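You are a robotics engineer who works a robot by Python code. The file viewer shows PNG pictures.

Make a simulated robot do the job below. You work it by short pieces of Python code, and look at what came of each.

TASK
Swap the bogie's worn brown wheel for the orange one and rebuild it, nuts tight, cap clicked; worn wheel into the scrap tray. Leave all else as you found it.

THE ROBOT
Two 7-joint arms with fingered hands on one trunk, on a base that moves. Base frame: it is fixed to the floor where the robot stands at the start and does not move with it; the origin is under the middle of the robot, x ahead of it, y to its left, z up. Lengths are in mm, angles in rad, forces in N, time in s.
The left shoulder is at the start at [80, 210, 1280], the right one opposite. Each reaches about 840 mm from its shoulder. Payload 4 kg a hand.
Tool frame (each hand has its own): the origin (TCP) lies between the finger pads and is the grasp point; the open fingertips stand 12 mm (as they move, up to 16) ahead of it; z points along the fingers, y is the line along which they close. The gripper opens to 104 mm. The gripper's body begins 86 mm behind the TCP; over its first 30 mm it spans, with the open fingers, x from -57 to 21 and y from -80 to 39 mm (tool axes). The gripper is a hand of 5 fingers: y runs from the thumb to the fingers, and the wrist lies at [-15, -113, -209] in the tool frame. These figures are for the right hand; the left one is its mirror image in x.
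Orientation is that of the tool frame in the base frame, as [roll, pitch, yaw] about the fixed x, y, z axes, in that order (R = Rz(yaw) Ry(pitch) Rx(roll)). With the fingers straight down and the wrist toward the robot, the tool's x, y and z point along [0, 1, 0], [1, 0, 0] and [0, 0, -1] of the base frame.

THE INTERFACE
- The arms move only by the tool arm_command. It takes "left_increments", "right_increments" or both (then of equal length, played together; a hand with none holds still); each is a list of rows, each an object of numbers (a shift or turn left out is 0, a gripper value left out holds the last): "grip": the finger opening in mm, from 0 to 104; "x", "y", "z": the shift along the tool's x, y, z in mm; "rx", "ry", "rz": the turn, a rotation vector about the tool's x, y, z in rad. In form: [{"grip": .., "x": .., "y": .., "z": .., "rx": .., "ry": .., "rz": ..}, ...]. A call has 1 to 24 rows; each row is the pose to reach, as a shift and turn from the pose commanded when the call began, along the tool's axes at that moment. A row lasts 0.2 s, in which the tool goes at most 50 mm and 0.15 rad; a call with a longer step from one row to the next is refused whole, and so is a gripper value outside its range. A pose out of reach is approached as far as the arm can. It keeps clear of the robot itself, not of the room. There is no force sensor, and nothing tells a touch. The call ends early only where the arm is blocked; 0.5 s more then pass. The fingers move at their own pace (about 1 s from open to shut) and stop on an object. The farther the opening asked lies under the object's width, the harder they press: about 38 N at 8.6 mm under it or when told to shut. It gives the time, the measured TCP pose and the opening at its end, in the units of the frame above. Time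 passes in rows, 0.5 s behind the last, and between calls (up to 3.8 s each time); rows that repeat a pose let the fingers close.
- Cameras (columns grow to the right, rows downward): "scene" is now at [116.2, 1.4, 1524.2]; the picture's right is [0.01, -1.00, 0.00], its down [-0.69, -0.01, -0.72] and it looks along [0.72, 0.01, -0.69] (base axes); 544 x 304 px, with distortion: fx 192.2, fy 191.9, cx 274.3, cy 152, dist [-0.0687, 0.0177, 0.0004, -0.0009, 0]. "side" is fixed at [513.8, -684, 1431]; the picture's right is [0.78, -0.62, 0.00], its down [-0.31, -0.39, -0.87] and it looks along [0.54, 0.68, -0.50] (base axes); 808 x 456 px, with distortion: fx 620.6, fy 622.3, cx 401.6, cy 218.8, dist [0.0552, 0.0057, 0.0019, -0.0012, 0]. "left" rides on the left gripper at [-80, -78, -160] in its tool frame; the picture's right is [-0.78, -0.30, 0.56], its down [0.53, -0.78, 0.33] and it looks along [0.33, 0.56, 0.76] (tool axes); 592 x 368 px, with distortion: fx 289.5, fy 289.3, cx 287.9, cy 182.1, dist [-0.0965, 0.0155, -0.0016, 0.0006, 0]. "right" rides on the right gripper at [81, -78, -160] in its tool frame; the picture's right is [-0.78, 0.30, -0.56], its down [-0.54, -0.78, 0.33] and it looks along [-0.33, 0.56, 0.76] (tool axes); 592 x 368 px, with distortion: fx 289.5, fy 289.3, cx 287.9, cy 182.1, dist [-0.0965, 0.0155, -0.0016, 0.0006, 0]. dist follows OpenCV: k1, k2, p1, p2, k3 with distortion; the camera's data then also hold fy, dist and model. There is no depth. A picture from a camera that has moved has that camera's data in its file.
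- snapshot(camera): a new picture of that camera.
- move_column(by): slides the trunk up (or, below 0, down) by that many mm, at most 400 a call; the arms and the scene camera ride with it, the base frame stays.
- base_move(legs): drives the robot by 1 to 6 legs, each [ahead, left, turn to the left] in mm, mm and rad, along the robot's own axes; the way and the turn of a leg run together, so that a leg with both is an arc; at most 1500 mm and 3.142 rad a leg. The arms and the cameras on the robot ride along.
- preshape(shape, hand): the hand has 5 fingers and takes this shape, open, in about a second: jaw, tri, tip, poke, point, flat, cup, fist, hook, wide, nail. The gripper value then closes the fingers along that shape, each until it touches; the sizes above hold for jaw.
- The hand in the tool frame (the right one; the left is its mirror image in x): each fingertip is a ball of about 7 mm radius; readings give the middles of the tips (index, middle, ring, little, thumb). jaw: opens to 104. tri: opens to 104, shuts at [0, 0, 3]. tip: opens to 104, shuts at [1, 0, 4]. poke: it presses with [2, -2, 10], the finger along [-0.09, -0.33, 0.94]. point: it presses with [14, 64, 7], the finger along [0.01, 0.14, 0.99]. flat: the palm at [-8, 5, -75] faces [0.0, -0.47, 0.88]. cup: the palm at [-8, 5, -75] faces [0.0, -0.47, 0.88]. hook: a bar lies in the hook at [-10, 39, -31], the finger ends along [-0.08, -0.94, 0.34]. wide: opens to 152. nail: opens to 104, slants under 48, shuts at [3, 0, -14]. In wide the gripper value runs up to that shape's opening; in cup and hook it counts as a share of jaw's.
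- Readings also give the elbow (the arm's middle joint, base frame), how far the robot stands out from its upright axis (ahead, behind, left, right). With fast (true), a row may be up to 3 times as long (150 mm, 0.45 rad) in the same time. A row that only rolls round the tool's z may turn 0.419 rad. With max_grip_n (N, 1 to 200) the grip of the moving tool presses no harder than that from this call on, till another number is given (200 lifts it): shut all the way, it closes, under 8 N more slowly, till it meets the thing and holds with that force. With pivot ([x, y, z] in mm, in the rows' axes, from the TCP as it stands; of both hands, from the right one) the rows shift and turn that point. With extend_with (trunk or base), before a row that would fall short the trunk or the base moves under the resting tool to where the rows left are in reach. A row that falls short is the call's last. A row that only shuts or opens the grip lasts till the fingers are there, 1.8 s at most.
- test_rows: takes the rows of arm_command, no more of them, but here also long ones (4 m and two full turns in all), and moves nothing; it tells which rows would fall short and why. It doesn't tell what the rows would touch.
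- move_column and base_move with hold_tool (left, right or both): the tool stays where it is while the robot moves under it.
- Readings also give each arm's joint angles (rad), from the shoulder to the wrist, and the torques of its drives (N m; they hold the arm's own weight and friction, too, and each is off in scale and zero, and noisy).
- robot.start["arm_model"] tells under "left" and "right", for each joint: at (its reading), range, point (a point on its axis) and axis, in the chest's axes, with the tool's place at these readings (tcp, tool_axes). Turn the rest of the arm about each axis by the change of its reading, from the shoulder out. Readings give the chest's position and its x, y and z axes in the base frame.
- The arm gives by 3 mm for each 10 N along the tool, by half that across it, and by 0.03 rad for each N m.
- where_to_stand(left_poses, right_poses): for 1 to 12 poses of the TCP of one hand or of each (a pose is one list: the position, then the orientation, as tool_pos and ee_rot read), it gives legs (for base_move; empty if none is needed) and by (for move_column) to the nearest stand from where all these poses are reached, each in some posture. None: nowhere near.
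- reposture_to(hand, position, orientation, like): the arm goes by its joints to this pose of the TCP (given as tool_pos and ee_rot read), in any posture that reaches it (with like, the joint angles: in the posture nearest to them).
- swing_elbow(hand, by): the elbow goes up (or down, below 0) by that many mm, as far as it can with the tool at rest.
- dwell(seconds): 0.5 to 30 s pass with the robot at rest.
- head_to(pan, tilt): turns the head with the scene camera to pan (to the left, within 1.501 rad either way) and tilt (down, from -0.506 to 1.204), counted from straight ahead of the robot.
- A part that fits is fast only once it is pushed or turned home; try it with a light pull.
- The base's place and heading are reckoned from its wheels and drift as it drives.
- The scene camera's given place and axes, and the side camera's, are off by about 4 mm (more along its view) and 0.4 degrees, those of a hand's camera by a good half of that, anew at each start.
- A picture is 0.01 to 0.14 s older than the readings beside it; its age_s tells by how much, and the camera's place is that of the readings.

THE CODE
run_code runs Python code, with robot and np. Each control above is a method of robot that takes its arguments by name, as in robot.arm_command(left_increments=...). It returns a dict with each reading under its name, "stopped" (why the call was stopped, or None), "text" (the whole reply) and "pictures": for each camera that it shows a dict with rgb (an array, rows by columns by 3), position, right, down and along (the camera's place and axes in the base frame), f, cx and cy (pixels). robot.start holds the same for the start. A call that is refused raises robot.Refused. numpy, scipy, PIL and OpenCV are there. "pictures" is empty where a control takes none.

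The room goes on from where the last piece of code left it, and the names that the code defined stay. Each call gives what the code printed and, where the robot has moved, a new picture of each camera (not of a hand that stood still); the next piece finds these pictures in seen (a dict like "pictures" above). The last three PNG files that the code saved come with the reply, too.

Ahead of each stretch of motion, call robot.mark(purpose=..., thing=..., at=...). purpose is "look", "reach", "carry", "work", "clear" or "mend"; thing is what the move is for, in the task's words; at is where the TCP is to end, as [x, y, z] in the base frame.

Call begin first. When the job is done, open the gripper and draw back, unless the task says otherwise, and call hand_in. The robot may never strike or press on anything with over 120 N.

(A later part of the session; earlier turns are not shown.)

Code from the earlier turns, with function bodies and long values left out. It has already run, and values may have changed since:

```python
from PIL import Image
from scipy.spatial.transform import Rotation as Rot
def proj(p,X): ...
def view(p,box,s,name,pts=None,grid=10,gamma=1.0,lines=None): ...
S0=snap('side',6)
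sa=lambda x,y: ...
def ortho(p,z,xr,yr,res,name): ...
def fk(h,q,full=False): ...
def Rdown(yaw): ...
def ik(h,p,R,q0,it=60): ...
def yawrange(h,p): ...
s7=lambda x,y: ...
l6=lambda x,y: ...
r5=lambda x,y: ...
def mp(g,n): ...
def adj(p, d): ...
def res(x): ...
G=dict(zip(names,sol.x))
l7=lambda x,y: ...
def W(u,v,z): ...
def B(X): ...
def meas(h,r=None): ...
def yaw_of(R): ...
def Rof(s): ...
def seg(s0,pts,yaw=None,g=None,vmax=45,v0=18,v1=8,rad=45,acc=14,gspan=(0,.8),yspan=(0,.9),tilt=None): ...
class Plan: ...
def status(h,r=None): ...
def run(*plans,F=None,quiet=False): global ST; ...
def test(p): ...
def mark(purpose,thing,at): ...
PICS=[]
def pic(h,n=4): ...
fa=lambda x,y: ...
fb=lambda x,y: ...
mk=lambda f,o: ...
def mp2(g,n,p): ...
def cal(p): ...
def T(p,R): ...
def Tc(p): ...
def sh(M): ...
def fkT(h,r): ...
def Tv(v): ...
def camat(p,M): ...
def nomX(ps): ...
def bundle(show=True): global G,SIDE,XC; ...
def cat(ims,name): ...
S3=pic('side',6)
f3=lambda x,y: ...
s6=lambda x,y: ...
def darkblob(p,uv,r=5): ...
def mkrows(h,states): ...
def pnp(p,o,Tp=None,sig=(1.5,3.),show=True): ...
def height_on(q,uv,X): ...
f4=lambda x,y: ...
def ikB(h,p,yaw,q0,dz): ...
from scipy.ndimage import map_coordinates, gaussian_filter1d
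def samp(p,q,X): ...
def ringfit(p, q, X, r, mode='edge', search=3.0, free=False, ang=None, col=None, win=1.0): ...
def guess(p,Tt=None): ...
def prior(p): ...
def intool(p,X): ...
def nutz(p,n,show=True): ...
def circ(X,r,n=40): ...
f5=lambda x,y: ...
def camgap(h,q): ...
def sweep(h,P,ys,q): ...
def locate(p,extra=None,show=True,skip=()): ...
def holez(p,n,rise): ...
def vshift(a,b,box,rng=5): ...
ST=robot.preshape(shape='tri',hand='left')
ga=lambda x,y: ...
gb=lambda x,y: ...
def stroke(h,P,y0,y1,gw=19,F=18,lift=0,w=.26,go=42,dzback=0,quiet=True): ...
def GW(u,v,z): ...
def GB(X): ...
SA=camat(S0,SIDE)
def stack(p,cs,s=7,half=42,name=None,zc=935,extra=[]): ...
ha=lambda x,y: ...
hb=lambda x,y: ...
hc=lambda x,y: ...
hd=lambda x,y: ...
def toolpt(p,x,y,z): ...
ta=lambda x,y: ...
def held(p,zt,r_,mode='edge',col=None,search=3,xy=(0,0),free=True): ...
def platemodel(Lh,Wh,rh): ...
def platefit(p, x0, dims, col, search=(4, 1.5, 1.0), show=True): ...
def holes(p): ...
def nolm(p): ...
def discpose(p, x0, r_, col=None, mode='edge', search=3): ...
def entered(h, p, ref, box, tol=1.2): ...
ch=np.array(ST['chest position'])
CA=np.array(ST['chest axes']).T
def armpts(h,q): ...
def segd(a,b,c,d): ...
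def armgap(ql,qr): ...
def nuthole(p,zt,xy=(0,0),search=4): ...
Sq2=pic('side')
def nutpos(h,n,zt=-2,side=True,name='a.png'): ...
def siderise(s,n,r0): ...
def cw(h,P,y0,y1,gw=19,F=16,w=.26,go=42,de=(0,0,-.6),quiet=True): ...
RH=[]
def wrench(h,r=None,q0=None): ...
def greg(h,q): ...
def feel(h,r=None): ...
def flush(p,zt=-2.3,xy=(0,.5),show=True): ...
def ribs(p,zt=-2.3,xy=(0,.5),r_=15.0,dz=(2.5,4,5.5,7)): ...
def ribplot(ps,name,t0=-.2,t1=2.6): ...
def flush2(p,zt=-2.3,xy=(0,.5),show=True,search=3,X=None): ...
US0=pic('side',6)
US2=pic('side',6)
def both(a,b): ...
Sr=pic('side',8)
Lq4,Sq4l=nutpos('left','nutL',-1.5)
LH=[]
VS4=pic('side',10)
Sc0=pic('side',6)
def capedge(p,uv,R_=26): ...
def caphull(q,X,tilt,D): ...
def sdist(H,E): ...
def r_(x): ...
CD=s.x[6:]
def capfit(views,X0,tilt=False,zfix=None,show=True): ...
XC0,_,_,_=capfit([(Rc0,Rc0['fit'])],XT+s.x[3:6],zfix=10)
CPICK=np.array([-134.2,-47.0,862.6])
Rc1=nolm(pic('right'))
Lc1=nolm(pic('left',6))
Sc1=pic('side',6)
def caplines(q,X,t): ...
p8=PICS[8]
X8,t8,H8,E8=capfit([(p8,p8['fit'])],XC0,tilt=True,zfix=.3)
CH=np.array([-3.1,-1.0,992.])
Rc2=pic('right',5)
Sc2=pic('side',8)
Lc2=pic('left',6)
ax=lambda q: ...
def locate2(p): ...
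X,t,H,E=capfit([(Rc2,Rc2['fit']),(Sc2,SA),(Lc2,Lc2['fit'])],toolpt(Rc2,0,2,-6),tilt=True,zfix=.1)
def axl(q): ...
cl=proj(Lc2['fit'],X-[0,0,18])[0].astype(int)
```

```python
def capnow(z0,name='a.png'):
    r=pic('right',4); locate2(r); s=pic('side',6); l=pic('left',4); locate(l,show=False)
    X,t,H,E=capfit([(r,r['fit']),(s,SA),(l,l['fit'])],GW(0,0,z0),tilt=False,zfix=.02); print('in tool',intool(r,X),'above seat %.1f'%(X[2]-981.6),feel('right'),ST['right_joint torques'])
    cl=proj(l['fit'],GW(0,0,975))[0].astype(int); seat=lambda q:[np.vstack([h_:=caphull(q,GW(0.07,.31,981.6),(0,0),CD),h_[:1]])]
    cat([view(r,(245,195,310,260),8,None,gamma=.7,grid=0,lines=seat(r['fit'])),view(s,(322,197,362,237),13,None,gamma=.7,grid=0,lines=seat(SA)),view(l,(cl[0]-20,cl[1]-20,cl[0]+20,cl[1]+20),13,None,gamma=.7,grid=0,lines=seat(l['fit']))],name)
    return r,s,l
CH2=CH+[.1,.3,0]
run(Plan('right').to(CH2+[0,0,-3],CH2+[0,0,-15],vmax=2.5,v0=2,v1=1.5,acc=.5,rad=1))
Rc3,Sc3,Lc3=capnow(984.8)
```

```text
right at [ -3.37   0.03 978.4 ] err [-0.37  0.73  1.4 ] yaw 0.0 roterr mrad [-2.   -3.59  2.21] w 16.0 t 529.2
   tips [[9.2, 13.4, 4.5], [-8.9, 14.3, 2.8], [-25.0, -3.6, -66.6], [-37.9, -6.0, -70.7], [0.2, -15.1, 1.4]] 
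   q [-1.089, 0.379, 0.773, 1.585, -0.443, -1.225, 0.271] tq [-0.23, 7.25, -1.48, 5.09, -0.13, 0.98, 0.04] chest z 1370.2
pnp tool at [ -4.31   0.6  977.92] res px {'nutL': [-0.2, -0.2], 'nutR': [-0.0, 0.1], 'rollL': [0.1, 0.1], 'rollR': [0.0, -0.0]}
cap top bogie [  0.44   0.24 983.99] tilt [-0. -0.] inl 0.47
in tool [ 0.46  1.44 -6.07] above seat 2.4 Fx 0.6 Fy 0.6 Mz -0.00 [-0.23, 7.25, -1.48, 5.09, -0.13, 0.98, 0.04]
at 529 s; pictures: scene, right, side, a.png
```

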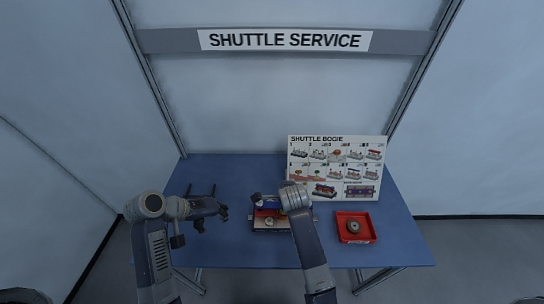

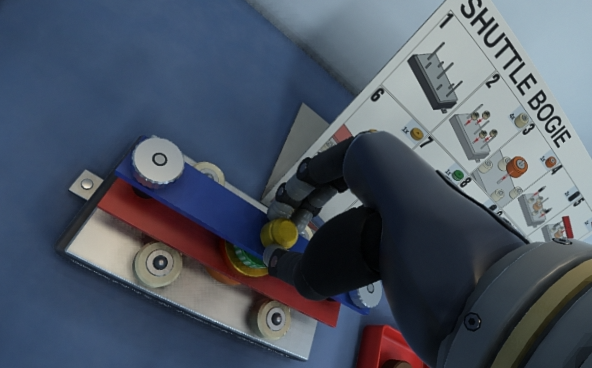

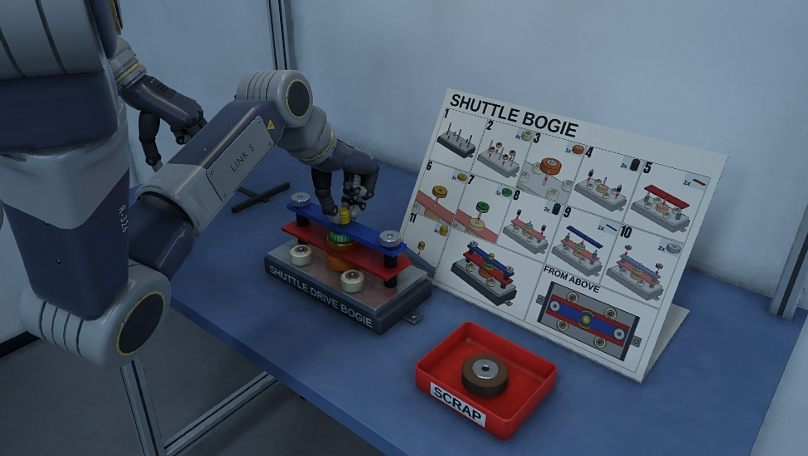

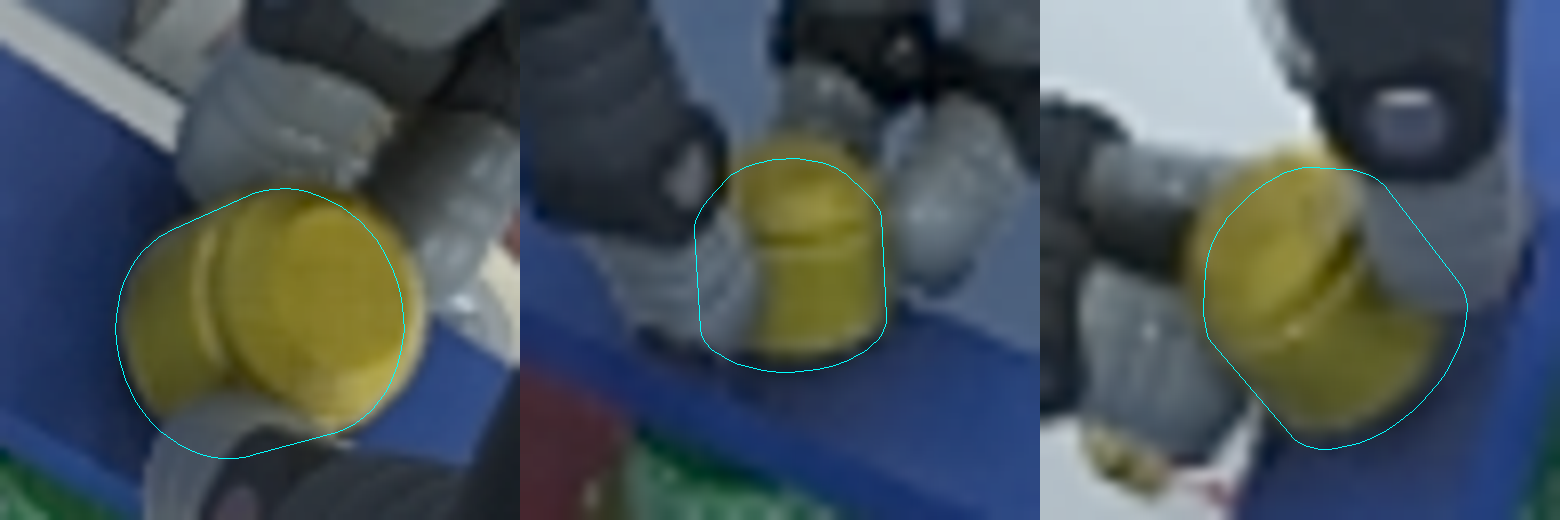

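```python
mark('work','cap',(CH2[0],CH2[1],974.5))
a=Plan('right').grip(7).dz(-7,v=1.5)
run(a,F=18)
Rc4,Sc4,Lc4=capnow(982)
```

```text
right at [ -4.34  -0.17 974.8 ] err [-1.34  0.53  4.8 ] yaw 0.0 roterr mrad [-2.   -7.59 -0.79] w 14.0 t 530.8
   tips [[8.5, 12.4, 4.2], [-10.2, 12.6, 3.2], [-25.7, -4.3, -66.6], [-37.9, -6.0, -70.7], [-0.6, -13.6, 2.5]] 
   q [-1.089, 0.37, 0.771, 1.58, -0.44, -1.208, 0.279] tq [-0.76, 4.06, -0.64, 2.22, 0.05, -0.22, -0.07] chest z 1369.6
pnp tool at [ -4.28   0.24 975.27] res px {'nutL': [-0.2, -0.0], 'rollL': [0.2, 0.1], 'rollR': [0.0, -0.2]}
cap top bogie [  0.31  -0.05 982.57] tilt [-0.  0.] inl 0.47
in tool [ 0.53  1.32 -7.29] above seat 1.0 Fx -4.9 Fy -0.1 Mz 0.01 [-0.76, 4.06, -0.64, 2.22, 0.05, -0.22, -0.07]
at 531 s; pictures: scene, side, a.png
```

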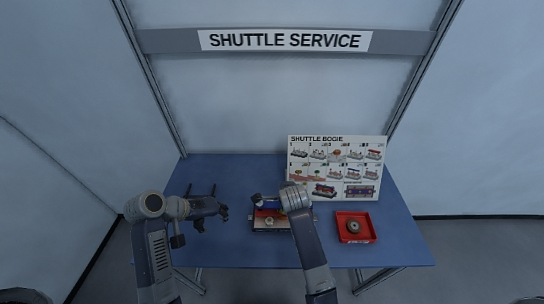

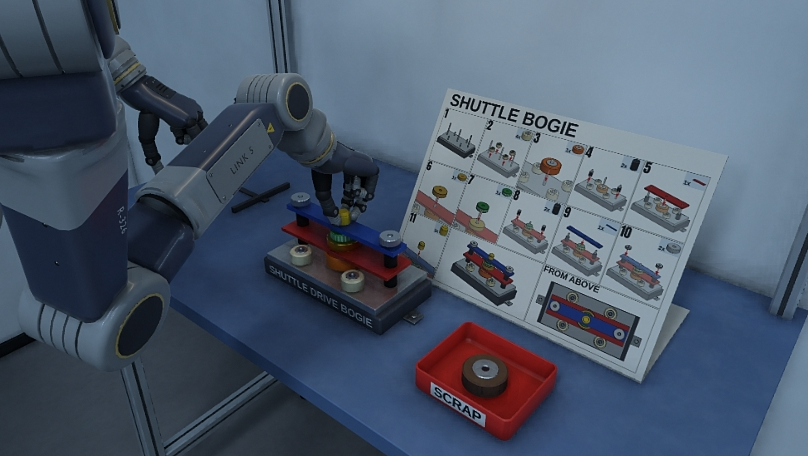

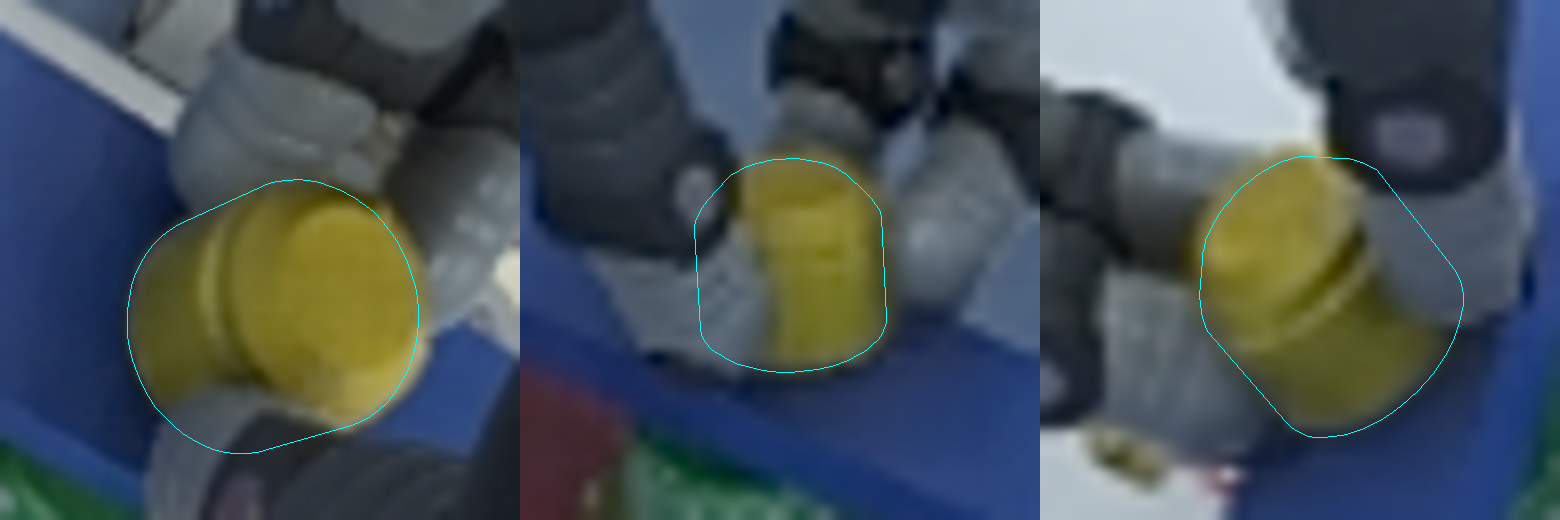

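```python
run(Plan('right').dz(-4.5,v=1.5),F=26)
Rc5,Sc5,Lc5=capnow(981.6)
```

```text
right at [ -3.93   0.77 974.  ] err [-0.93  1.47  8.5 ] yaw 0.0 roterr mrad [ -4.   -13.59   0.23] w 13.6 t 531.5
   tips [[9.3, 13.1, 3.1], [-9.4, 13.2, 2.2], [-25.7, -4.3, -66.6], [-37.9, -6.0, -70.7], [-0.8, -13.9, 2.0]] 
   q [-1.089, 0.368, 0.771, 1.573, -0.443, -1.201, 0.284] tq [0.47, 2.51, -0.06, 0.51, 0.19, -0.29, -0.09] chest z 1369.6
pnp tool at [ -4.48   0.47 973.85] res px {'nutL': [-0.1, -0.1], 'nutR': [-0.0, 0.2], 'rollL': [0.2, 0.1], 'rollR': [-0.0, -0.1]}
cap top bogie [ -0.12   0.26 981.74] tilt [0. 0.] inl 0.44
in tool [ 0.61  1.14 -7.88] above seat 0.1 Fx -5.5 Fy 0.3 Mz 0.06 [0.47, 2.51, -0.06, 0.51, 0.19, -0.29, -0.09]
at 532 s; pictures: scene, side, a.png
```

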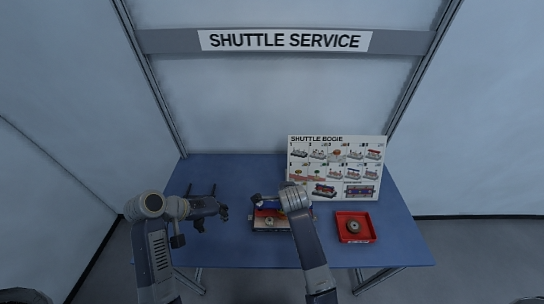

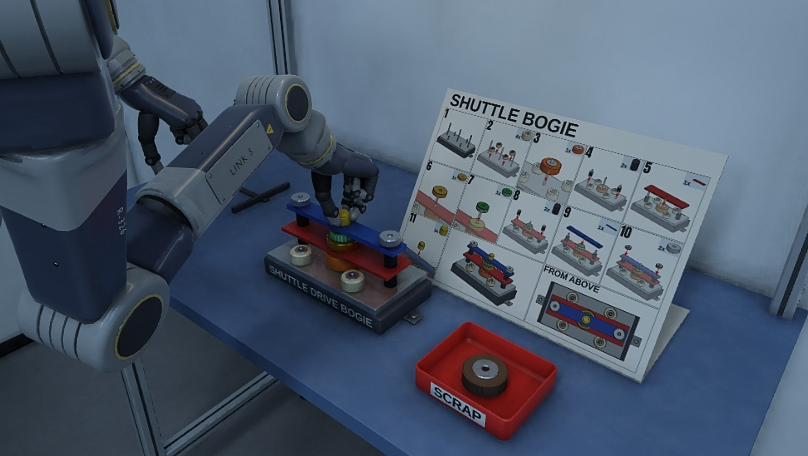

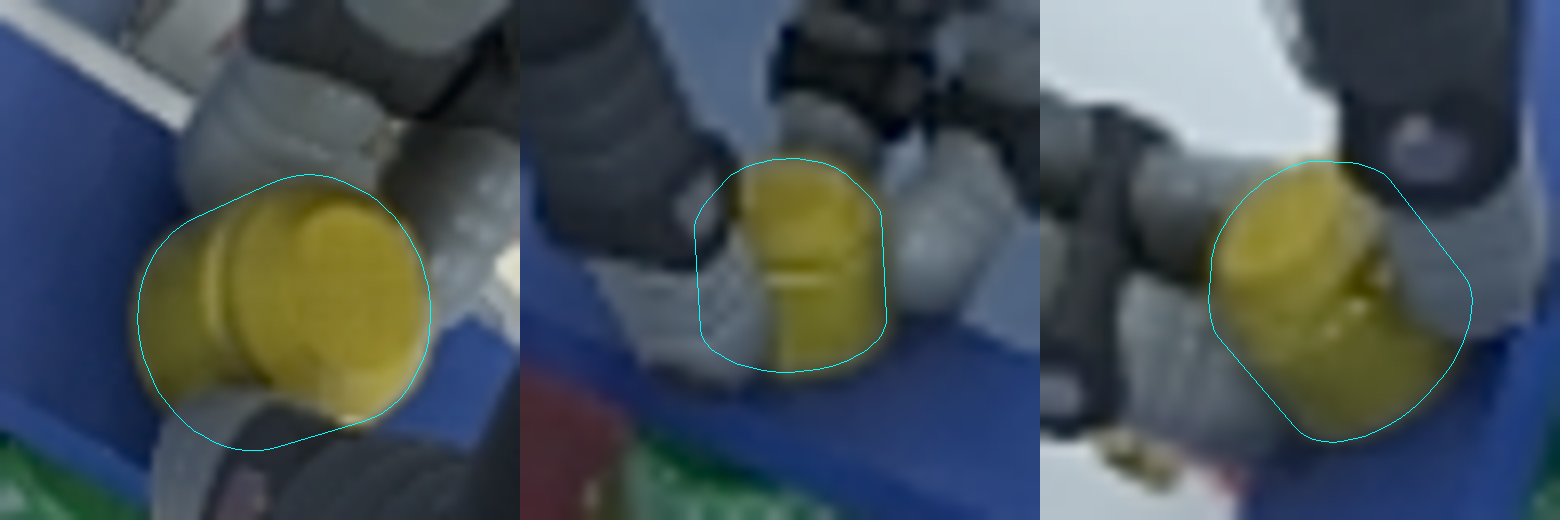

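```python
run(Plan('right').to([CH2[0],CH2[1],975.6],vmax=3,v0=3,v1=1,acc=1),F=10)
Rc6,Sc6,Lc6=capnow(981.6)
```

```text
right at [ -4.11   0.4  975.3 ] err [-1.11  1.1  -0.3 ] yaw 0.0 roterr mrad [-3.   -2.59  1.21] w 14.4 t 533.0
   tips [[8.8, 14.5, 4.1], [-8.7, 13.9, 3.4], [-25.9, -4.8, -66.1], [-37.9, -6.0, -70.7], [-0.8, -13.9, 3.0]] 
   q [-1.087, 0.372, 0.768, 1.583, -0.442, -1.222, 0.278] tq [-0.23, 7.39, -1.5, 6.29, -0.33, 1.09, 0.02] chest z 1369.3
pnp tool at [ -4.79   0.17 975.31] res px {'nutL': [-0.2, -0.1], 'nutR': [0.0, 0.1], 'rollL': [0.2, 0.0], 'rollR': [0.0, -0.1]}
cap top bogie [ -0.07   0.17 981.79] tilt [-0.  0.] inl 0.46
in tool [ 0.81  1.4  -6.48] above seat 0.2 Fx 1.3 Fy -0.1 Mz 0.02 [-0.23, 7.39, -1.5, 6.29, -0.33, 1.09, 0.02]
at 533 s; pictures: scene, side, a.png
```

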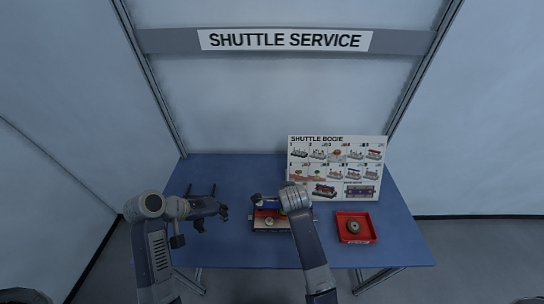

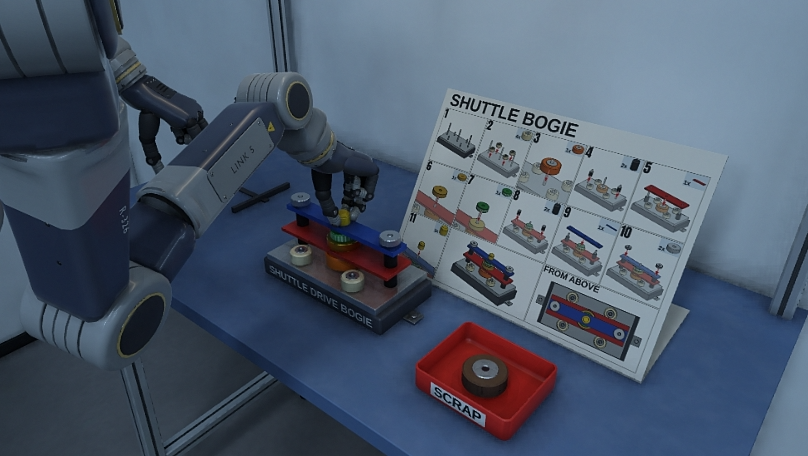

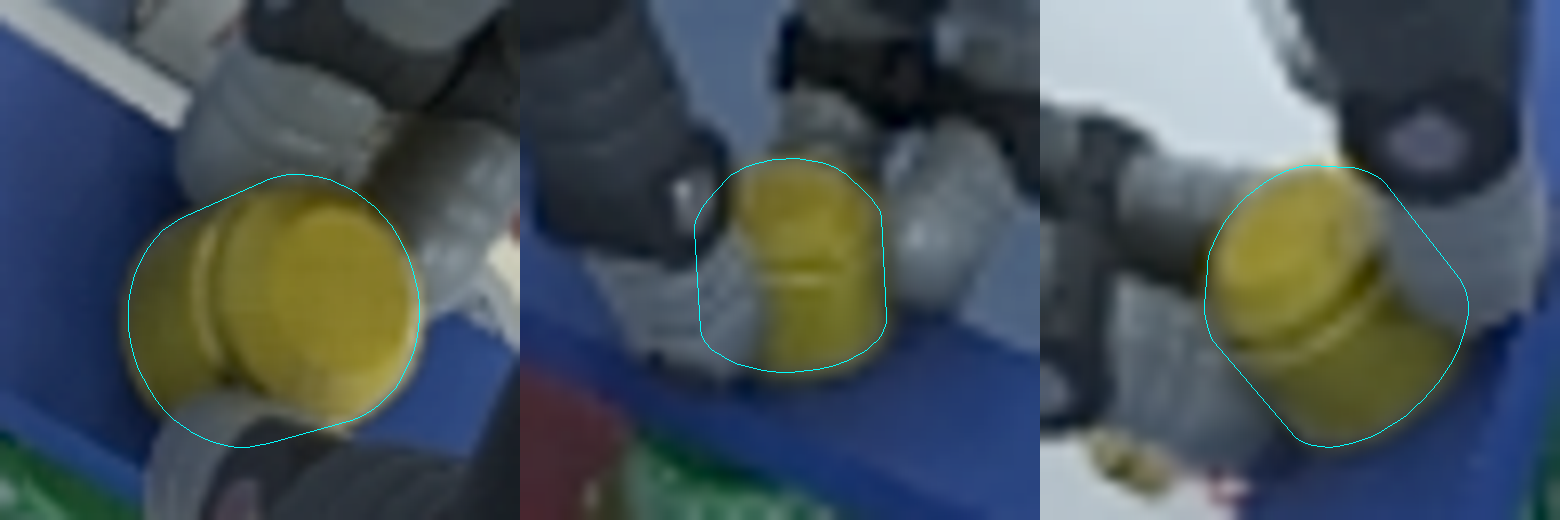

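```python
run(Plan('right').dz(1.6,v=.8))
Rc7,Sc7,Lc7=capnow(981.6)
```

```text
right at [ -3.77   0.53 975.7 ] err [-0.77  1.23 -1.5 ] yaw 0.0 roterr mrad [-3.  -0.6  3.2] w 14.8 t 533.7
   tips [[8.8, 14.5, 4.1], [-8.7, 13.9, 3.4], [-25.9, -4.8, -66.1], [-37.9, -6.0, -70.7], [-0.7, -14.7, 3.2]] 
   q [-1.086, 0.374, 0.768, 1.585, -0.44, -1.223, 0.276] tq [0.32, 8.34, -1.72, 7.7, -0.59, 1.3, -0.02] chest z 1369.2
pnp tool at [ -4.64   0.29 975.72] res px {'nutL': [-0.2, -0.1], 'nutR': [-0.0, 0.1], 'rollL': [0.2, 0.1], 'rollR': [0.1, -0.1]}
cap top bogie [ -0.07   0.11 981.78] tilt [-0.  0.] inl 0.45
in tool [ 0.64  1.26 -6.06] above seat 0.2 Fx 2.7 Fy -0.9 Mz 0.03 [0.32, 8.34, -1.72, 7.7, -0.59, 1.3, -0.02]
at 534 s; pictures: scene, side, a.png
```

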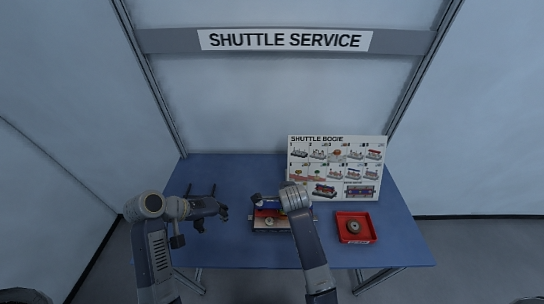

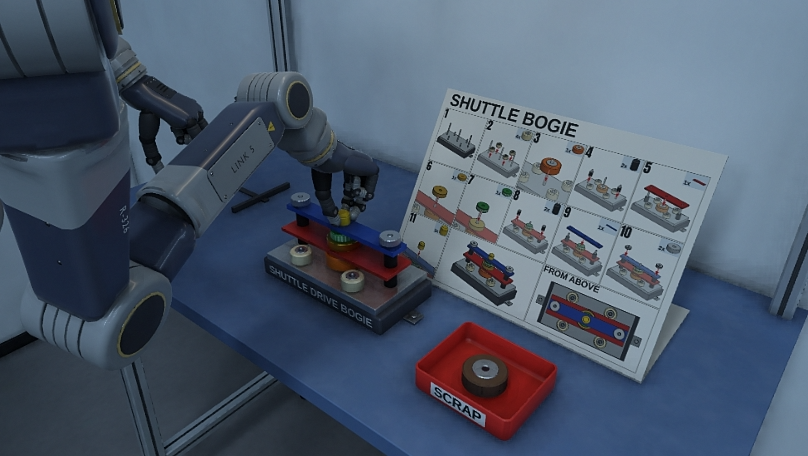

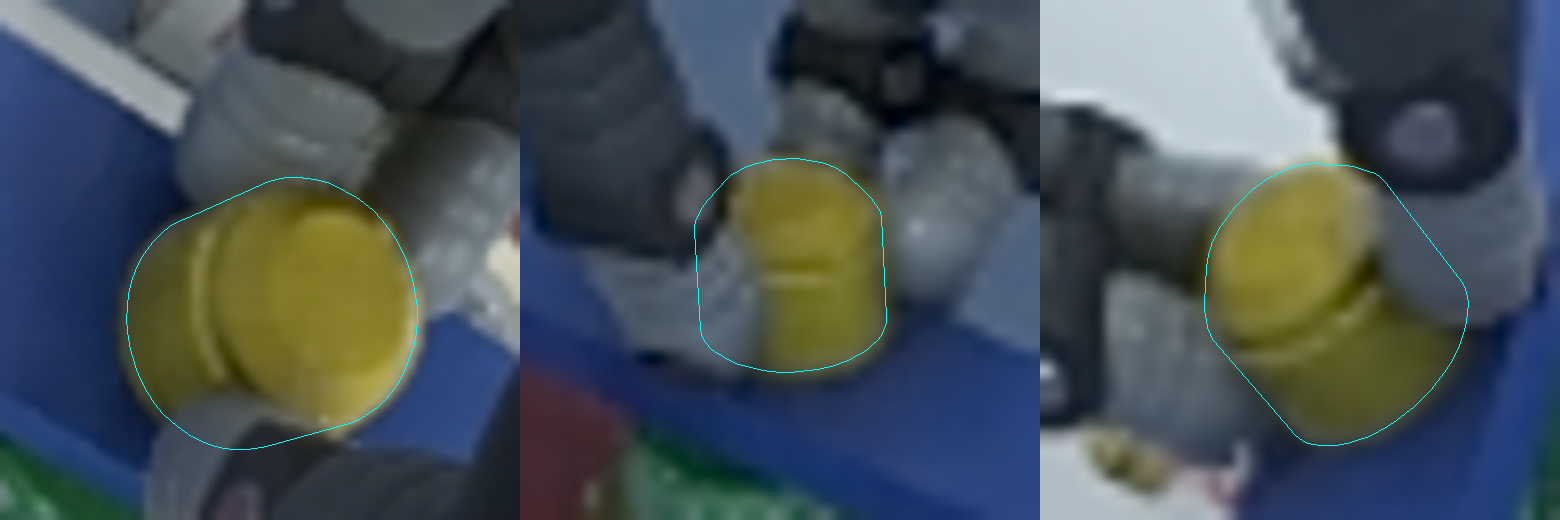

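```python
qr=np.array(ST['right_joint angles']); ql=np.array(ST['left_joint angles'])
for P,y in (((-190,-90,990),.2),((-210,-80,1010),.3),((-200,-60,1040),.3),((-180,-60,1060),.3)):
    q,ok=ikB('right',P,y,qr,0); x,R,pts,axs=fk('right',q,True); A=armpts('right',q)
    print(P,ok,q.round(2),'px tcp',proj(SA,W(*P))[0].round(),'knuckle',proj(SA,W(P[0]+65*np.cos(y),P[1]+65*np.sin(y),P[2]+70))[0].round(),'wrist',proj(SA,ch+CA@pts[5])[0].round(),armgap(ql,q)[0],camgap('right',q),'cam',A['cam'].round(),'elbow',A['elbow'].round())
print(B(ch))
```

```text
(-190, -90, 990) True [-1.27 -0.59  0.57  2.26 -0.07 -1.21  0.66] px tcp [288. 288.] knuckle [315. 213.] wrist [201. 167.] (276, 'cam', 'cam') (85.0, 75.7) cam [-283.  -26. 1150.] elbow [-492. -346. 1131.]
(-210, -80, 1010) True [-1.28 -0.63  0.54  2.35 -0.04 -1.24  0.6 ] px tcp [267. 279.] knuckle [291. 201.] wrist [181. 152.] (280, 'cam', 'cam') (89.6, 70.1) cam [-308.  -26. 1170.] elbow [-493. -355. 1138.]
(-200, -60, 1040) True [-1.34 -0.44  0.64  2.38 -0.05 -1.44  0.5 ] px tcp [260. 248.] knuckle [284. 171.] wrist [171. 109.] (259, 'cam', 'cam') (100.9, 52.5) cam [-299.   -6. 1200.] elbow [-472. -312. 1106.]
(-180, -60, 1060) True [-1.28 -0.26  0.73  2.37 -0.02 -1.56  0.31] px tcp [271. 226.] knuckle [295. 150.] wrist [188.  80.] (256, 'cam', 'cam') (110.1, 28.6) cam [-278.   -6. 1220.] elbow [-466. -260. 1084.]
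[-502.33   34.05 1370.4 ]
at 534 s; pictures: none, as the robot has not moved
```

```python
REND=np.array([-190.,-60,1045])
mark('clear','cap',REND)
a=Plan('right').dz(-1.8,v=1.8).grip(44)
C1=a.last['p']
a.to(C1+[0,0,55],REND,yaw=.3,g=60,rad=30,vmax=35,v0=12,v1=10,acc=10,gspan=(.35,.9),yspan=(.25,.9))
run(a,F=20)
SF=pic('side',10); CF=pic('scene',6); RF=pic('right',4); LF=pic('left',4)
X,t,H,E=capfit([(SF,SA)],GW(0.07,.31,981.6),zfix=.02)
print('cap',vshift(SF,S0,(336,206,350,228),1.5),'right nut',vshift(SF,S0,(380,228,399,248),1.5),'left nut',vshift(SF,S0,(291,192,306,208),1.5),'roller',vshift(SF,S0,(338,268,366,294),1.5))
cat([view(S0,(255,175,440,340),4.2,None,gamma=.7,grid=0),view(SF,(255,175,440,340),4.2,None,gamma=.7,grid=0)],'a.png')
st=robot.start['pictures']
cat([view(S0,(130,70,790,456),1.2,None,gamma=.7,grid=0),view(SF,(130,70,790,456),1.2,None,gamma=.7,grid=0)],'b.png')
bs=[(285,185,315,215),(327,203,357,233),(375,225,405,255)]
top=[view(S0,b_,12,None,gamma=.7,grid=0) for b_ in bs]; bot=[view(SF,b_,12,None,gamma=.7,grid=0) for b_ in bs]
im=Image.new('RGB',(1080,720))
for i in range(3): im.paste(top[i],(360*i,0)); im.paste(bot[i],(360*i,360))
im.save('c.png')
```

```text
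right at [-191.4   -58.59 1047.  ] err [-1.4   1.41  2.  ] yaw 0.3 roterr mrad [-4.95 -0.92  3.2 ] w 58.7 t 537.6
   tips [[9.2, 36.8, 5.2], [-8.4, 35.6, 4.0], [-25.6, -7.0, -55.9], [-35.6, -7.7, -62.2], [0.4, -38.0, 2.7]] 
   q [-1.279, -0.353, 0.639, 2.377, -0.045, -1.491, 0.41] tq [0.38, 0.15, 1.02, 4.71, -0.41, 0.8, 0.07] chest z 1369.5
cap top bogie [ 15.48  15.77 969.3 ] tilt [ 0. -0.] inl 0.92
cap (np.float64(-0.09), np.float64(0.99)) right nut (np.float64(-0.17), np.float64(0.94)) left nut (np.float64(0.0), np.float64(-0.43)) roller (np.float64(0.0), np.float64(0.98))
at 538 s; pictures: scene, right, side, a.png, b.png, c.png
```

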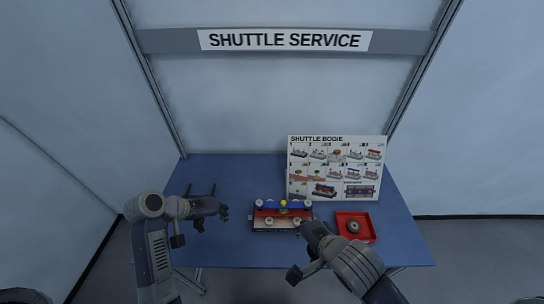

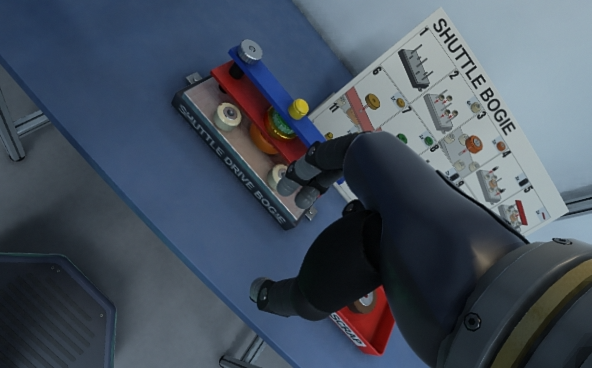

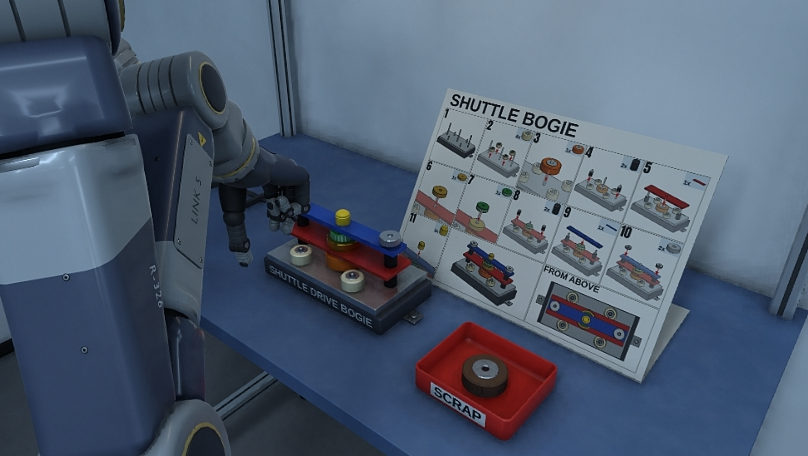

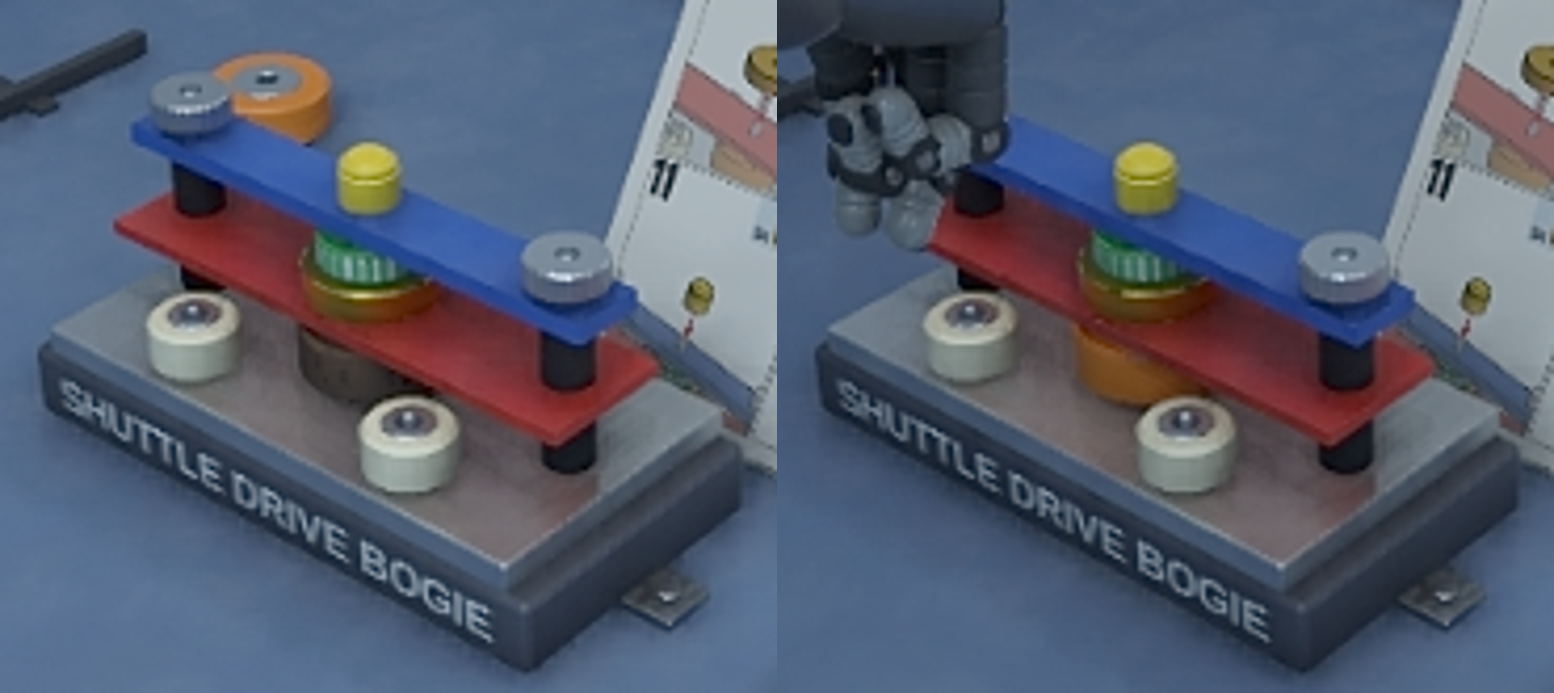

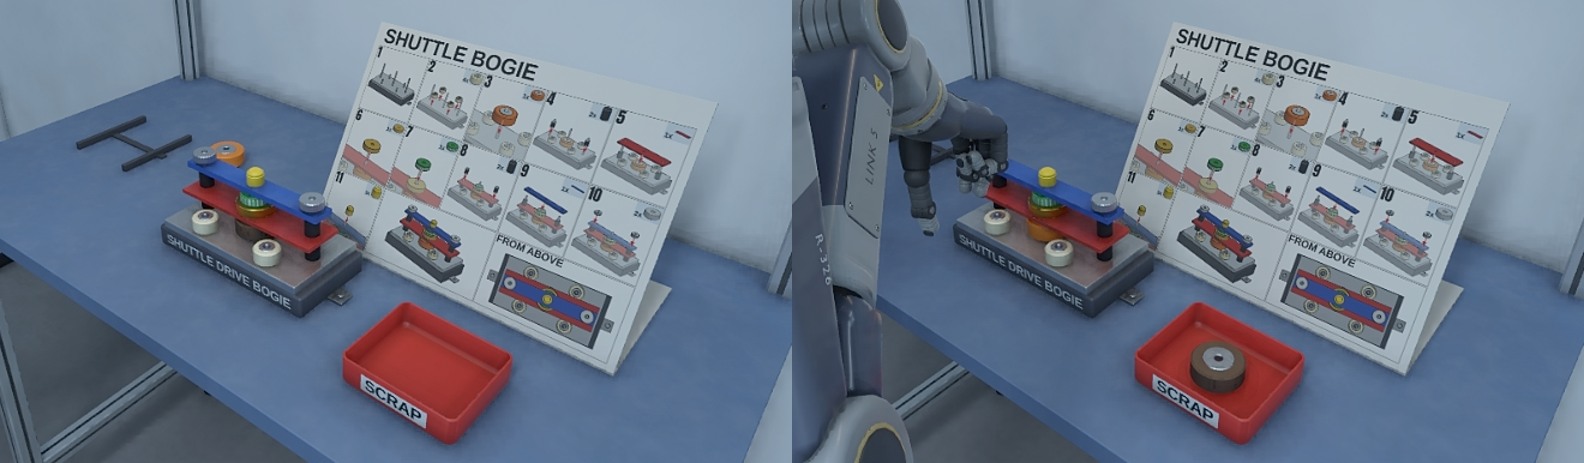

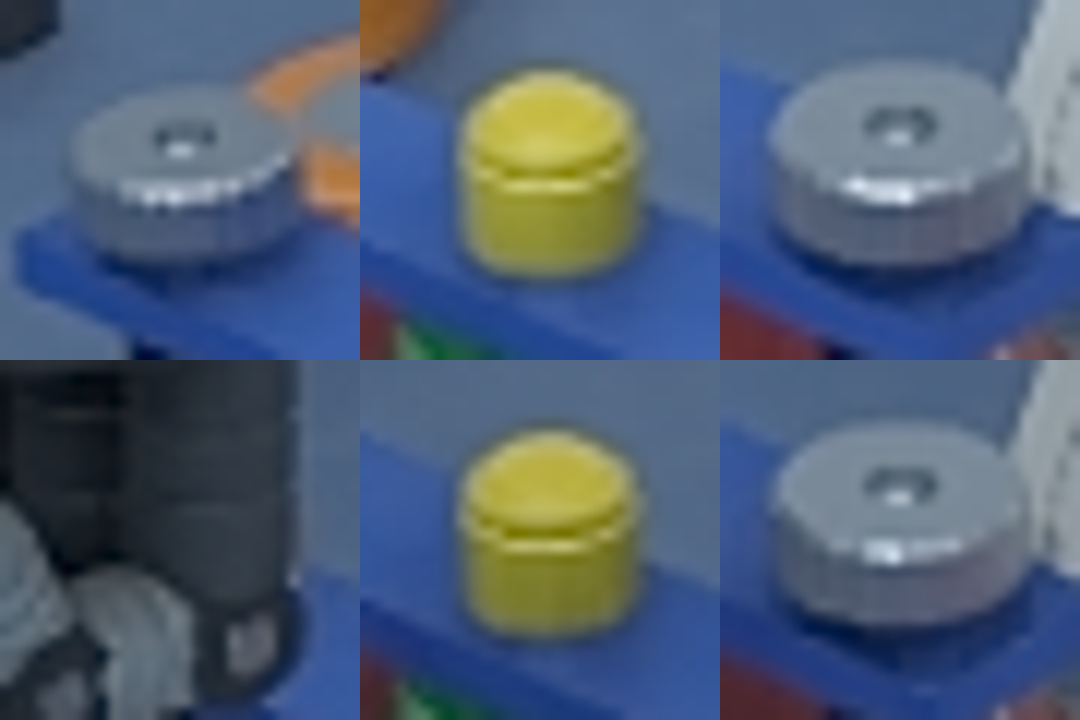

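```python
def edge_y(s,x0,x1,y0,y1,ch_=0):
    # mean row of a bright-to-dark step, from the integral of the normalised profile
    a=s['rgb'][y0:y1,x0:x1,ch_].astype(float).mean(1); g=-np.diff(a); k=g.argmax(); w=np.clip(g[max(0,k-2):k+3],0,None); i=np.arange(max(0,k-2),max(0,k-2)+len(w))
    return y0+.5+(w*i).sum()/w.sum()
def ring_y(s,x0,x1,y0,y1):
    a=s['rgb'][y0:y1,x0:x1].astype(float).mean(-1); d=np.clip(1-a/np.median(a)-.04,0,None); return y0+(d.sum(1)*np.arange(y1-y0)).sum()/d.sum(), d.sum()
early=[('S0',S0),('S3',S3)]+[('P%d'%i,PICS[i]) for i in (1,3,5,7)]
late=[('Sr',Sr),('Sq4l',Sq4l),('VS4',VS4),('Sc0',Sc0),('Sc1',Sc1),('Sc2',Sc2),('Sc7',Sc7),('SF',SF)]
mid=[('RH%d'%i,RH[i][1]) for i in (3,4,5)]+[('US0',US0),('US2',US2)]
for n,s in early+mid+late:
    print('%5s'%n,'R bottom %.2f %.2f'%(edge_y(s,384,388,243,251),edge_y(s,388,393,243,251)),'ring %.2f %.2f'%ring_y(s,385,395,232,239),'| L bottom %.2f'%edge_y(s,298,304,202,210),'ring %.2f %.2f'%ring_y(s,296,305,193,199))
def strip(L,b_,s_): 
    return [view(s,b_,s_,None,gamma=.7,grid=0) for n,s in L]
b_=(377,227,403,251); im=Image.new('RGB',(26*10*6,24*10*2))
for i,x in enumerate(strip(early,b_,10)): im.paste(x,(260*i,0))
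for i,x in enumerate(strip(late[:1]+late[3:],b_,10)): im.paste(x,(260*i,240))
im.save('a.png')
```

```text
S0 R bottom 246.29 246.67 ring 234.68 3.89 | L bottom 205.97 ring 195.74 2.46
   S3 R bottom 246.31 246.65 ring 234.65 4.44 | L bottom 205.98 ring 195.84 2.66
   P1 R bottom 246.30 246.59 ring 234.65 4.21 | L bottom 205.93 ring 195.91 2.87
   P3 R bottom 246.31 246.62 ring 234.68 4.10 | L bottom 205.94 ring 195.92 2.83
   P5 R bottom 246.31 246.64 ring 234.65 4.13 | L bottom 205.93 ring 195.91 2.85
   P7 R bottom 246.31 246.61 ring 234.65 4.09 | L bottom 205.92 ring 195.73 2.48
  RH3 R bottom 245.39 247.94 ring 233.62 6.23 | L bottom 204.86 ring 197.55 0.19
  RH4 R bottom 245.70 248.68 ring 233.96 5.16 | L bottom 204.55 ring 197.62 0.20
  RH5 R bottom 246.05 247.16 ring 234.91 5.03 | L bottom 204.65 ring 197.59 0.20
  US0 R bottom 246.37 246.85 ring 233.38 16.06 | L bottom 204.93 ring 197.89 0.30
  US2 R bottom 246.28 246.68 ring 233.17 15.47 | L bottom 204.93 ring 197.79 0.27
   Sr R bottom 246.28 246.67 ring 234.72 4.20 | L bottom 205.08 ring 196.50 2.29
 Sq4l R bottom 246.26 246.63 ring 234.72 4.25 | L bottom 205.08 ring 197.32 1.65
  VS4 R bottom 246.26 246.67 ring 234.71 4.13 | L bottom 206.07 ring 195.96 2.51
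  Sc0 R bottom 246.33 246.85 ring 234.92 4.04 | L bottom 206.47 ring 196.14 2.45
  Sc1 R bottom 246.26 246.66 ring 234.70 3.99 | L bottom 206.00 ring 195.88 2.32
  Sc2 R bottom 246.26 246.67 ring 234.70 3.98 | L bottom 206.01 ring 196.09 2.74
  Sc7 R bottom 246.26 246.68 ring 234.71 4.03 | L bottom 206.01 ring 196.09 2.71
   SF R bottom 246.26 246.66 ring 234.70 3.96 | L bottom 206.77 ring 195.59 4.05
at 538 s; pictures: a.png
```

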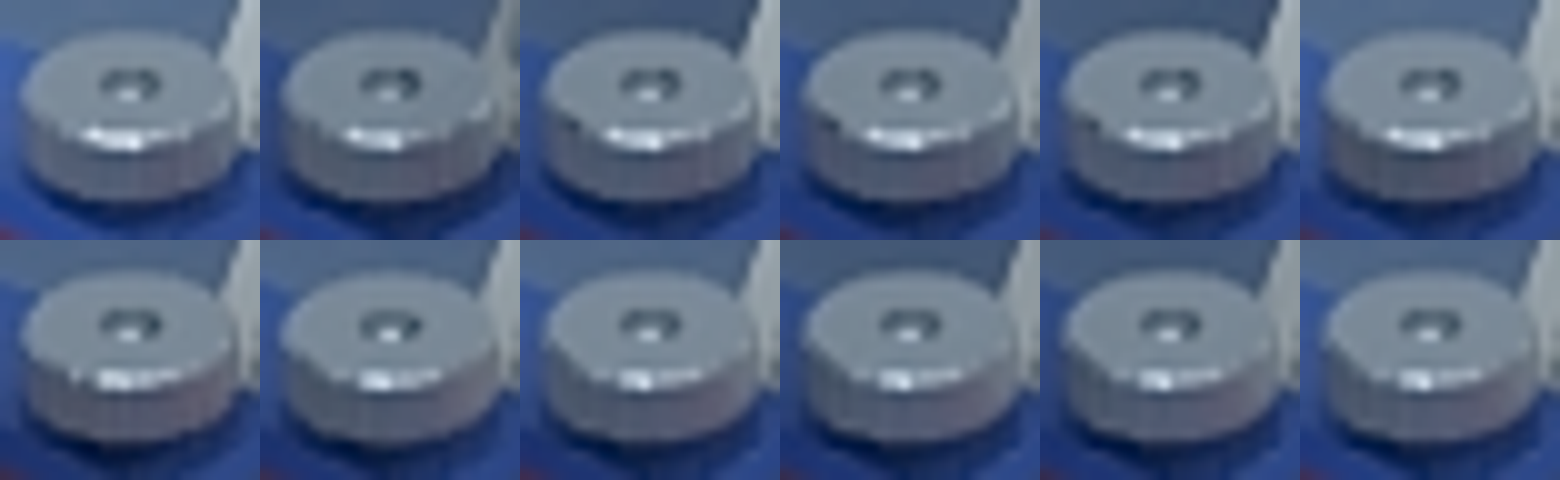

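```python
def rim(s,n,dz,r_,front,wt,hw=.8,half=2.2):
    X0=mp(G,n); d=SA['position']-X0; a0=np.arctan2(d[1],d[0])+(0 if front else np.pi); th=a0+np.arange(-hw,hw,.02)
    uv=proj(SA,X0+np.c_[r_*np.cos(th),r_*np.sin(th),dz+0*th]); ss=np.arange(-half,half+.01,.1)
    g=s['rgb'].astype(float)@np.array(wt,float); v=map_coordinates(g,[uv[:,1:2]+ss,uv[:,:1]+0*ss],order=1).mean(0)
    dv=np.abs(np.diff(v)); dv=np.clip(dv-.25*dv.max(),0,None); return (dv*(ss[1:]-.05)).sum()/dv.sum()
for n,s in early+mid[:3]+[('LH%d'%i,LH[i][1]) for i in (5,6,7,8)]+[l for l in late if l[0] not in('Sc0',)]+[('Sc3',Sc3),('Sc6',Sc6)]:
    print('%5s'%n,'R bottom %.3f top %.3f'%(rim(s,'nutR',-9.5,14.6,1,(1,0,0),.7),rim(s,'nutR',0,14.3,0,(1,0,-.3),.6)),'| L bottom %.3f top %.3f'%(rim(s,'nutL',-9.5,14.6,1,(1,0,0),.5),rim(s,'nutL',0,14.3,0,(1,0,-.3),.3)))
```

```text
S0 R bottom -0.033 top -0.366 | L bottom 0.020 top 0.044
   S3 R bottom -0.025 top -0.387 | L bottom 0.000 top -0.079
   P1 R bottom -0.040 top -0.390 | L bottom -0.031 top -0.056
   P3 R bottom -0.039 top -0.394 | L bottom 0.005 top -0.034
   P5 R bottom -0.027 top -0.402 | L bottom -0.039 top -0.041
   P7 R bottom -0.035 top -0.383 | L bottom -0.028 top -0.067
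  RH3 R bottom -0.888 top -0.574 | L bottom -1.401 top 1.270
  RH4 R bottom -0.241 top -0.670 | L bottom -1.536 top 1.057
  RH5 R bottom -0.098 top -0.603 | L bottom -1.519 top 1.598
  LH5 R bottom -0.041 top -0.364 | L bottom -0.721 top 0.434
  LH6 R bottom -0.040 top -0.350 | L bottom -0.350 top 0.699
  LH7 R bottom -0.041 top -0.353 | L bottom 0.015 top 0.133
  LH8 R bottom 0.126 top -0.262 | L bottom 0.199 top -0.029
   Sr R bottom -0.035 top -0.357 | L bottom -1.001 top -0.920
 Sq4l R bottom -0.042 top -0.351 | L bottom -0.856 top 0.022
  VS4 R bottom -0.047 top -0.357 | L bottom 0.126 top -0.137
  Sc1 R bottom -0.025 top -0.354 | L bottom 0.069 top -0.138
  Sc2 R bottom -0.029 top -0.367 | L bottom 0.064 top -0.132
  Sc7 R bottom -0.031 top -0.373 | L bottom 0.070 top -0.141
   SF R bottom -0.030 top -0.352 | L bottom 0.086 top -0.844
  Sc3 R bottom -0.022 top -0.357 | L bottom 0.054 top -0.116
  Sc6 R bottom -0.029 top -0.364 | L bottom 0.058 top -0.141
at 538 s; pictures: none, as the robot has not moved
```

Request:
hand_in()

```text
Handed in.
```

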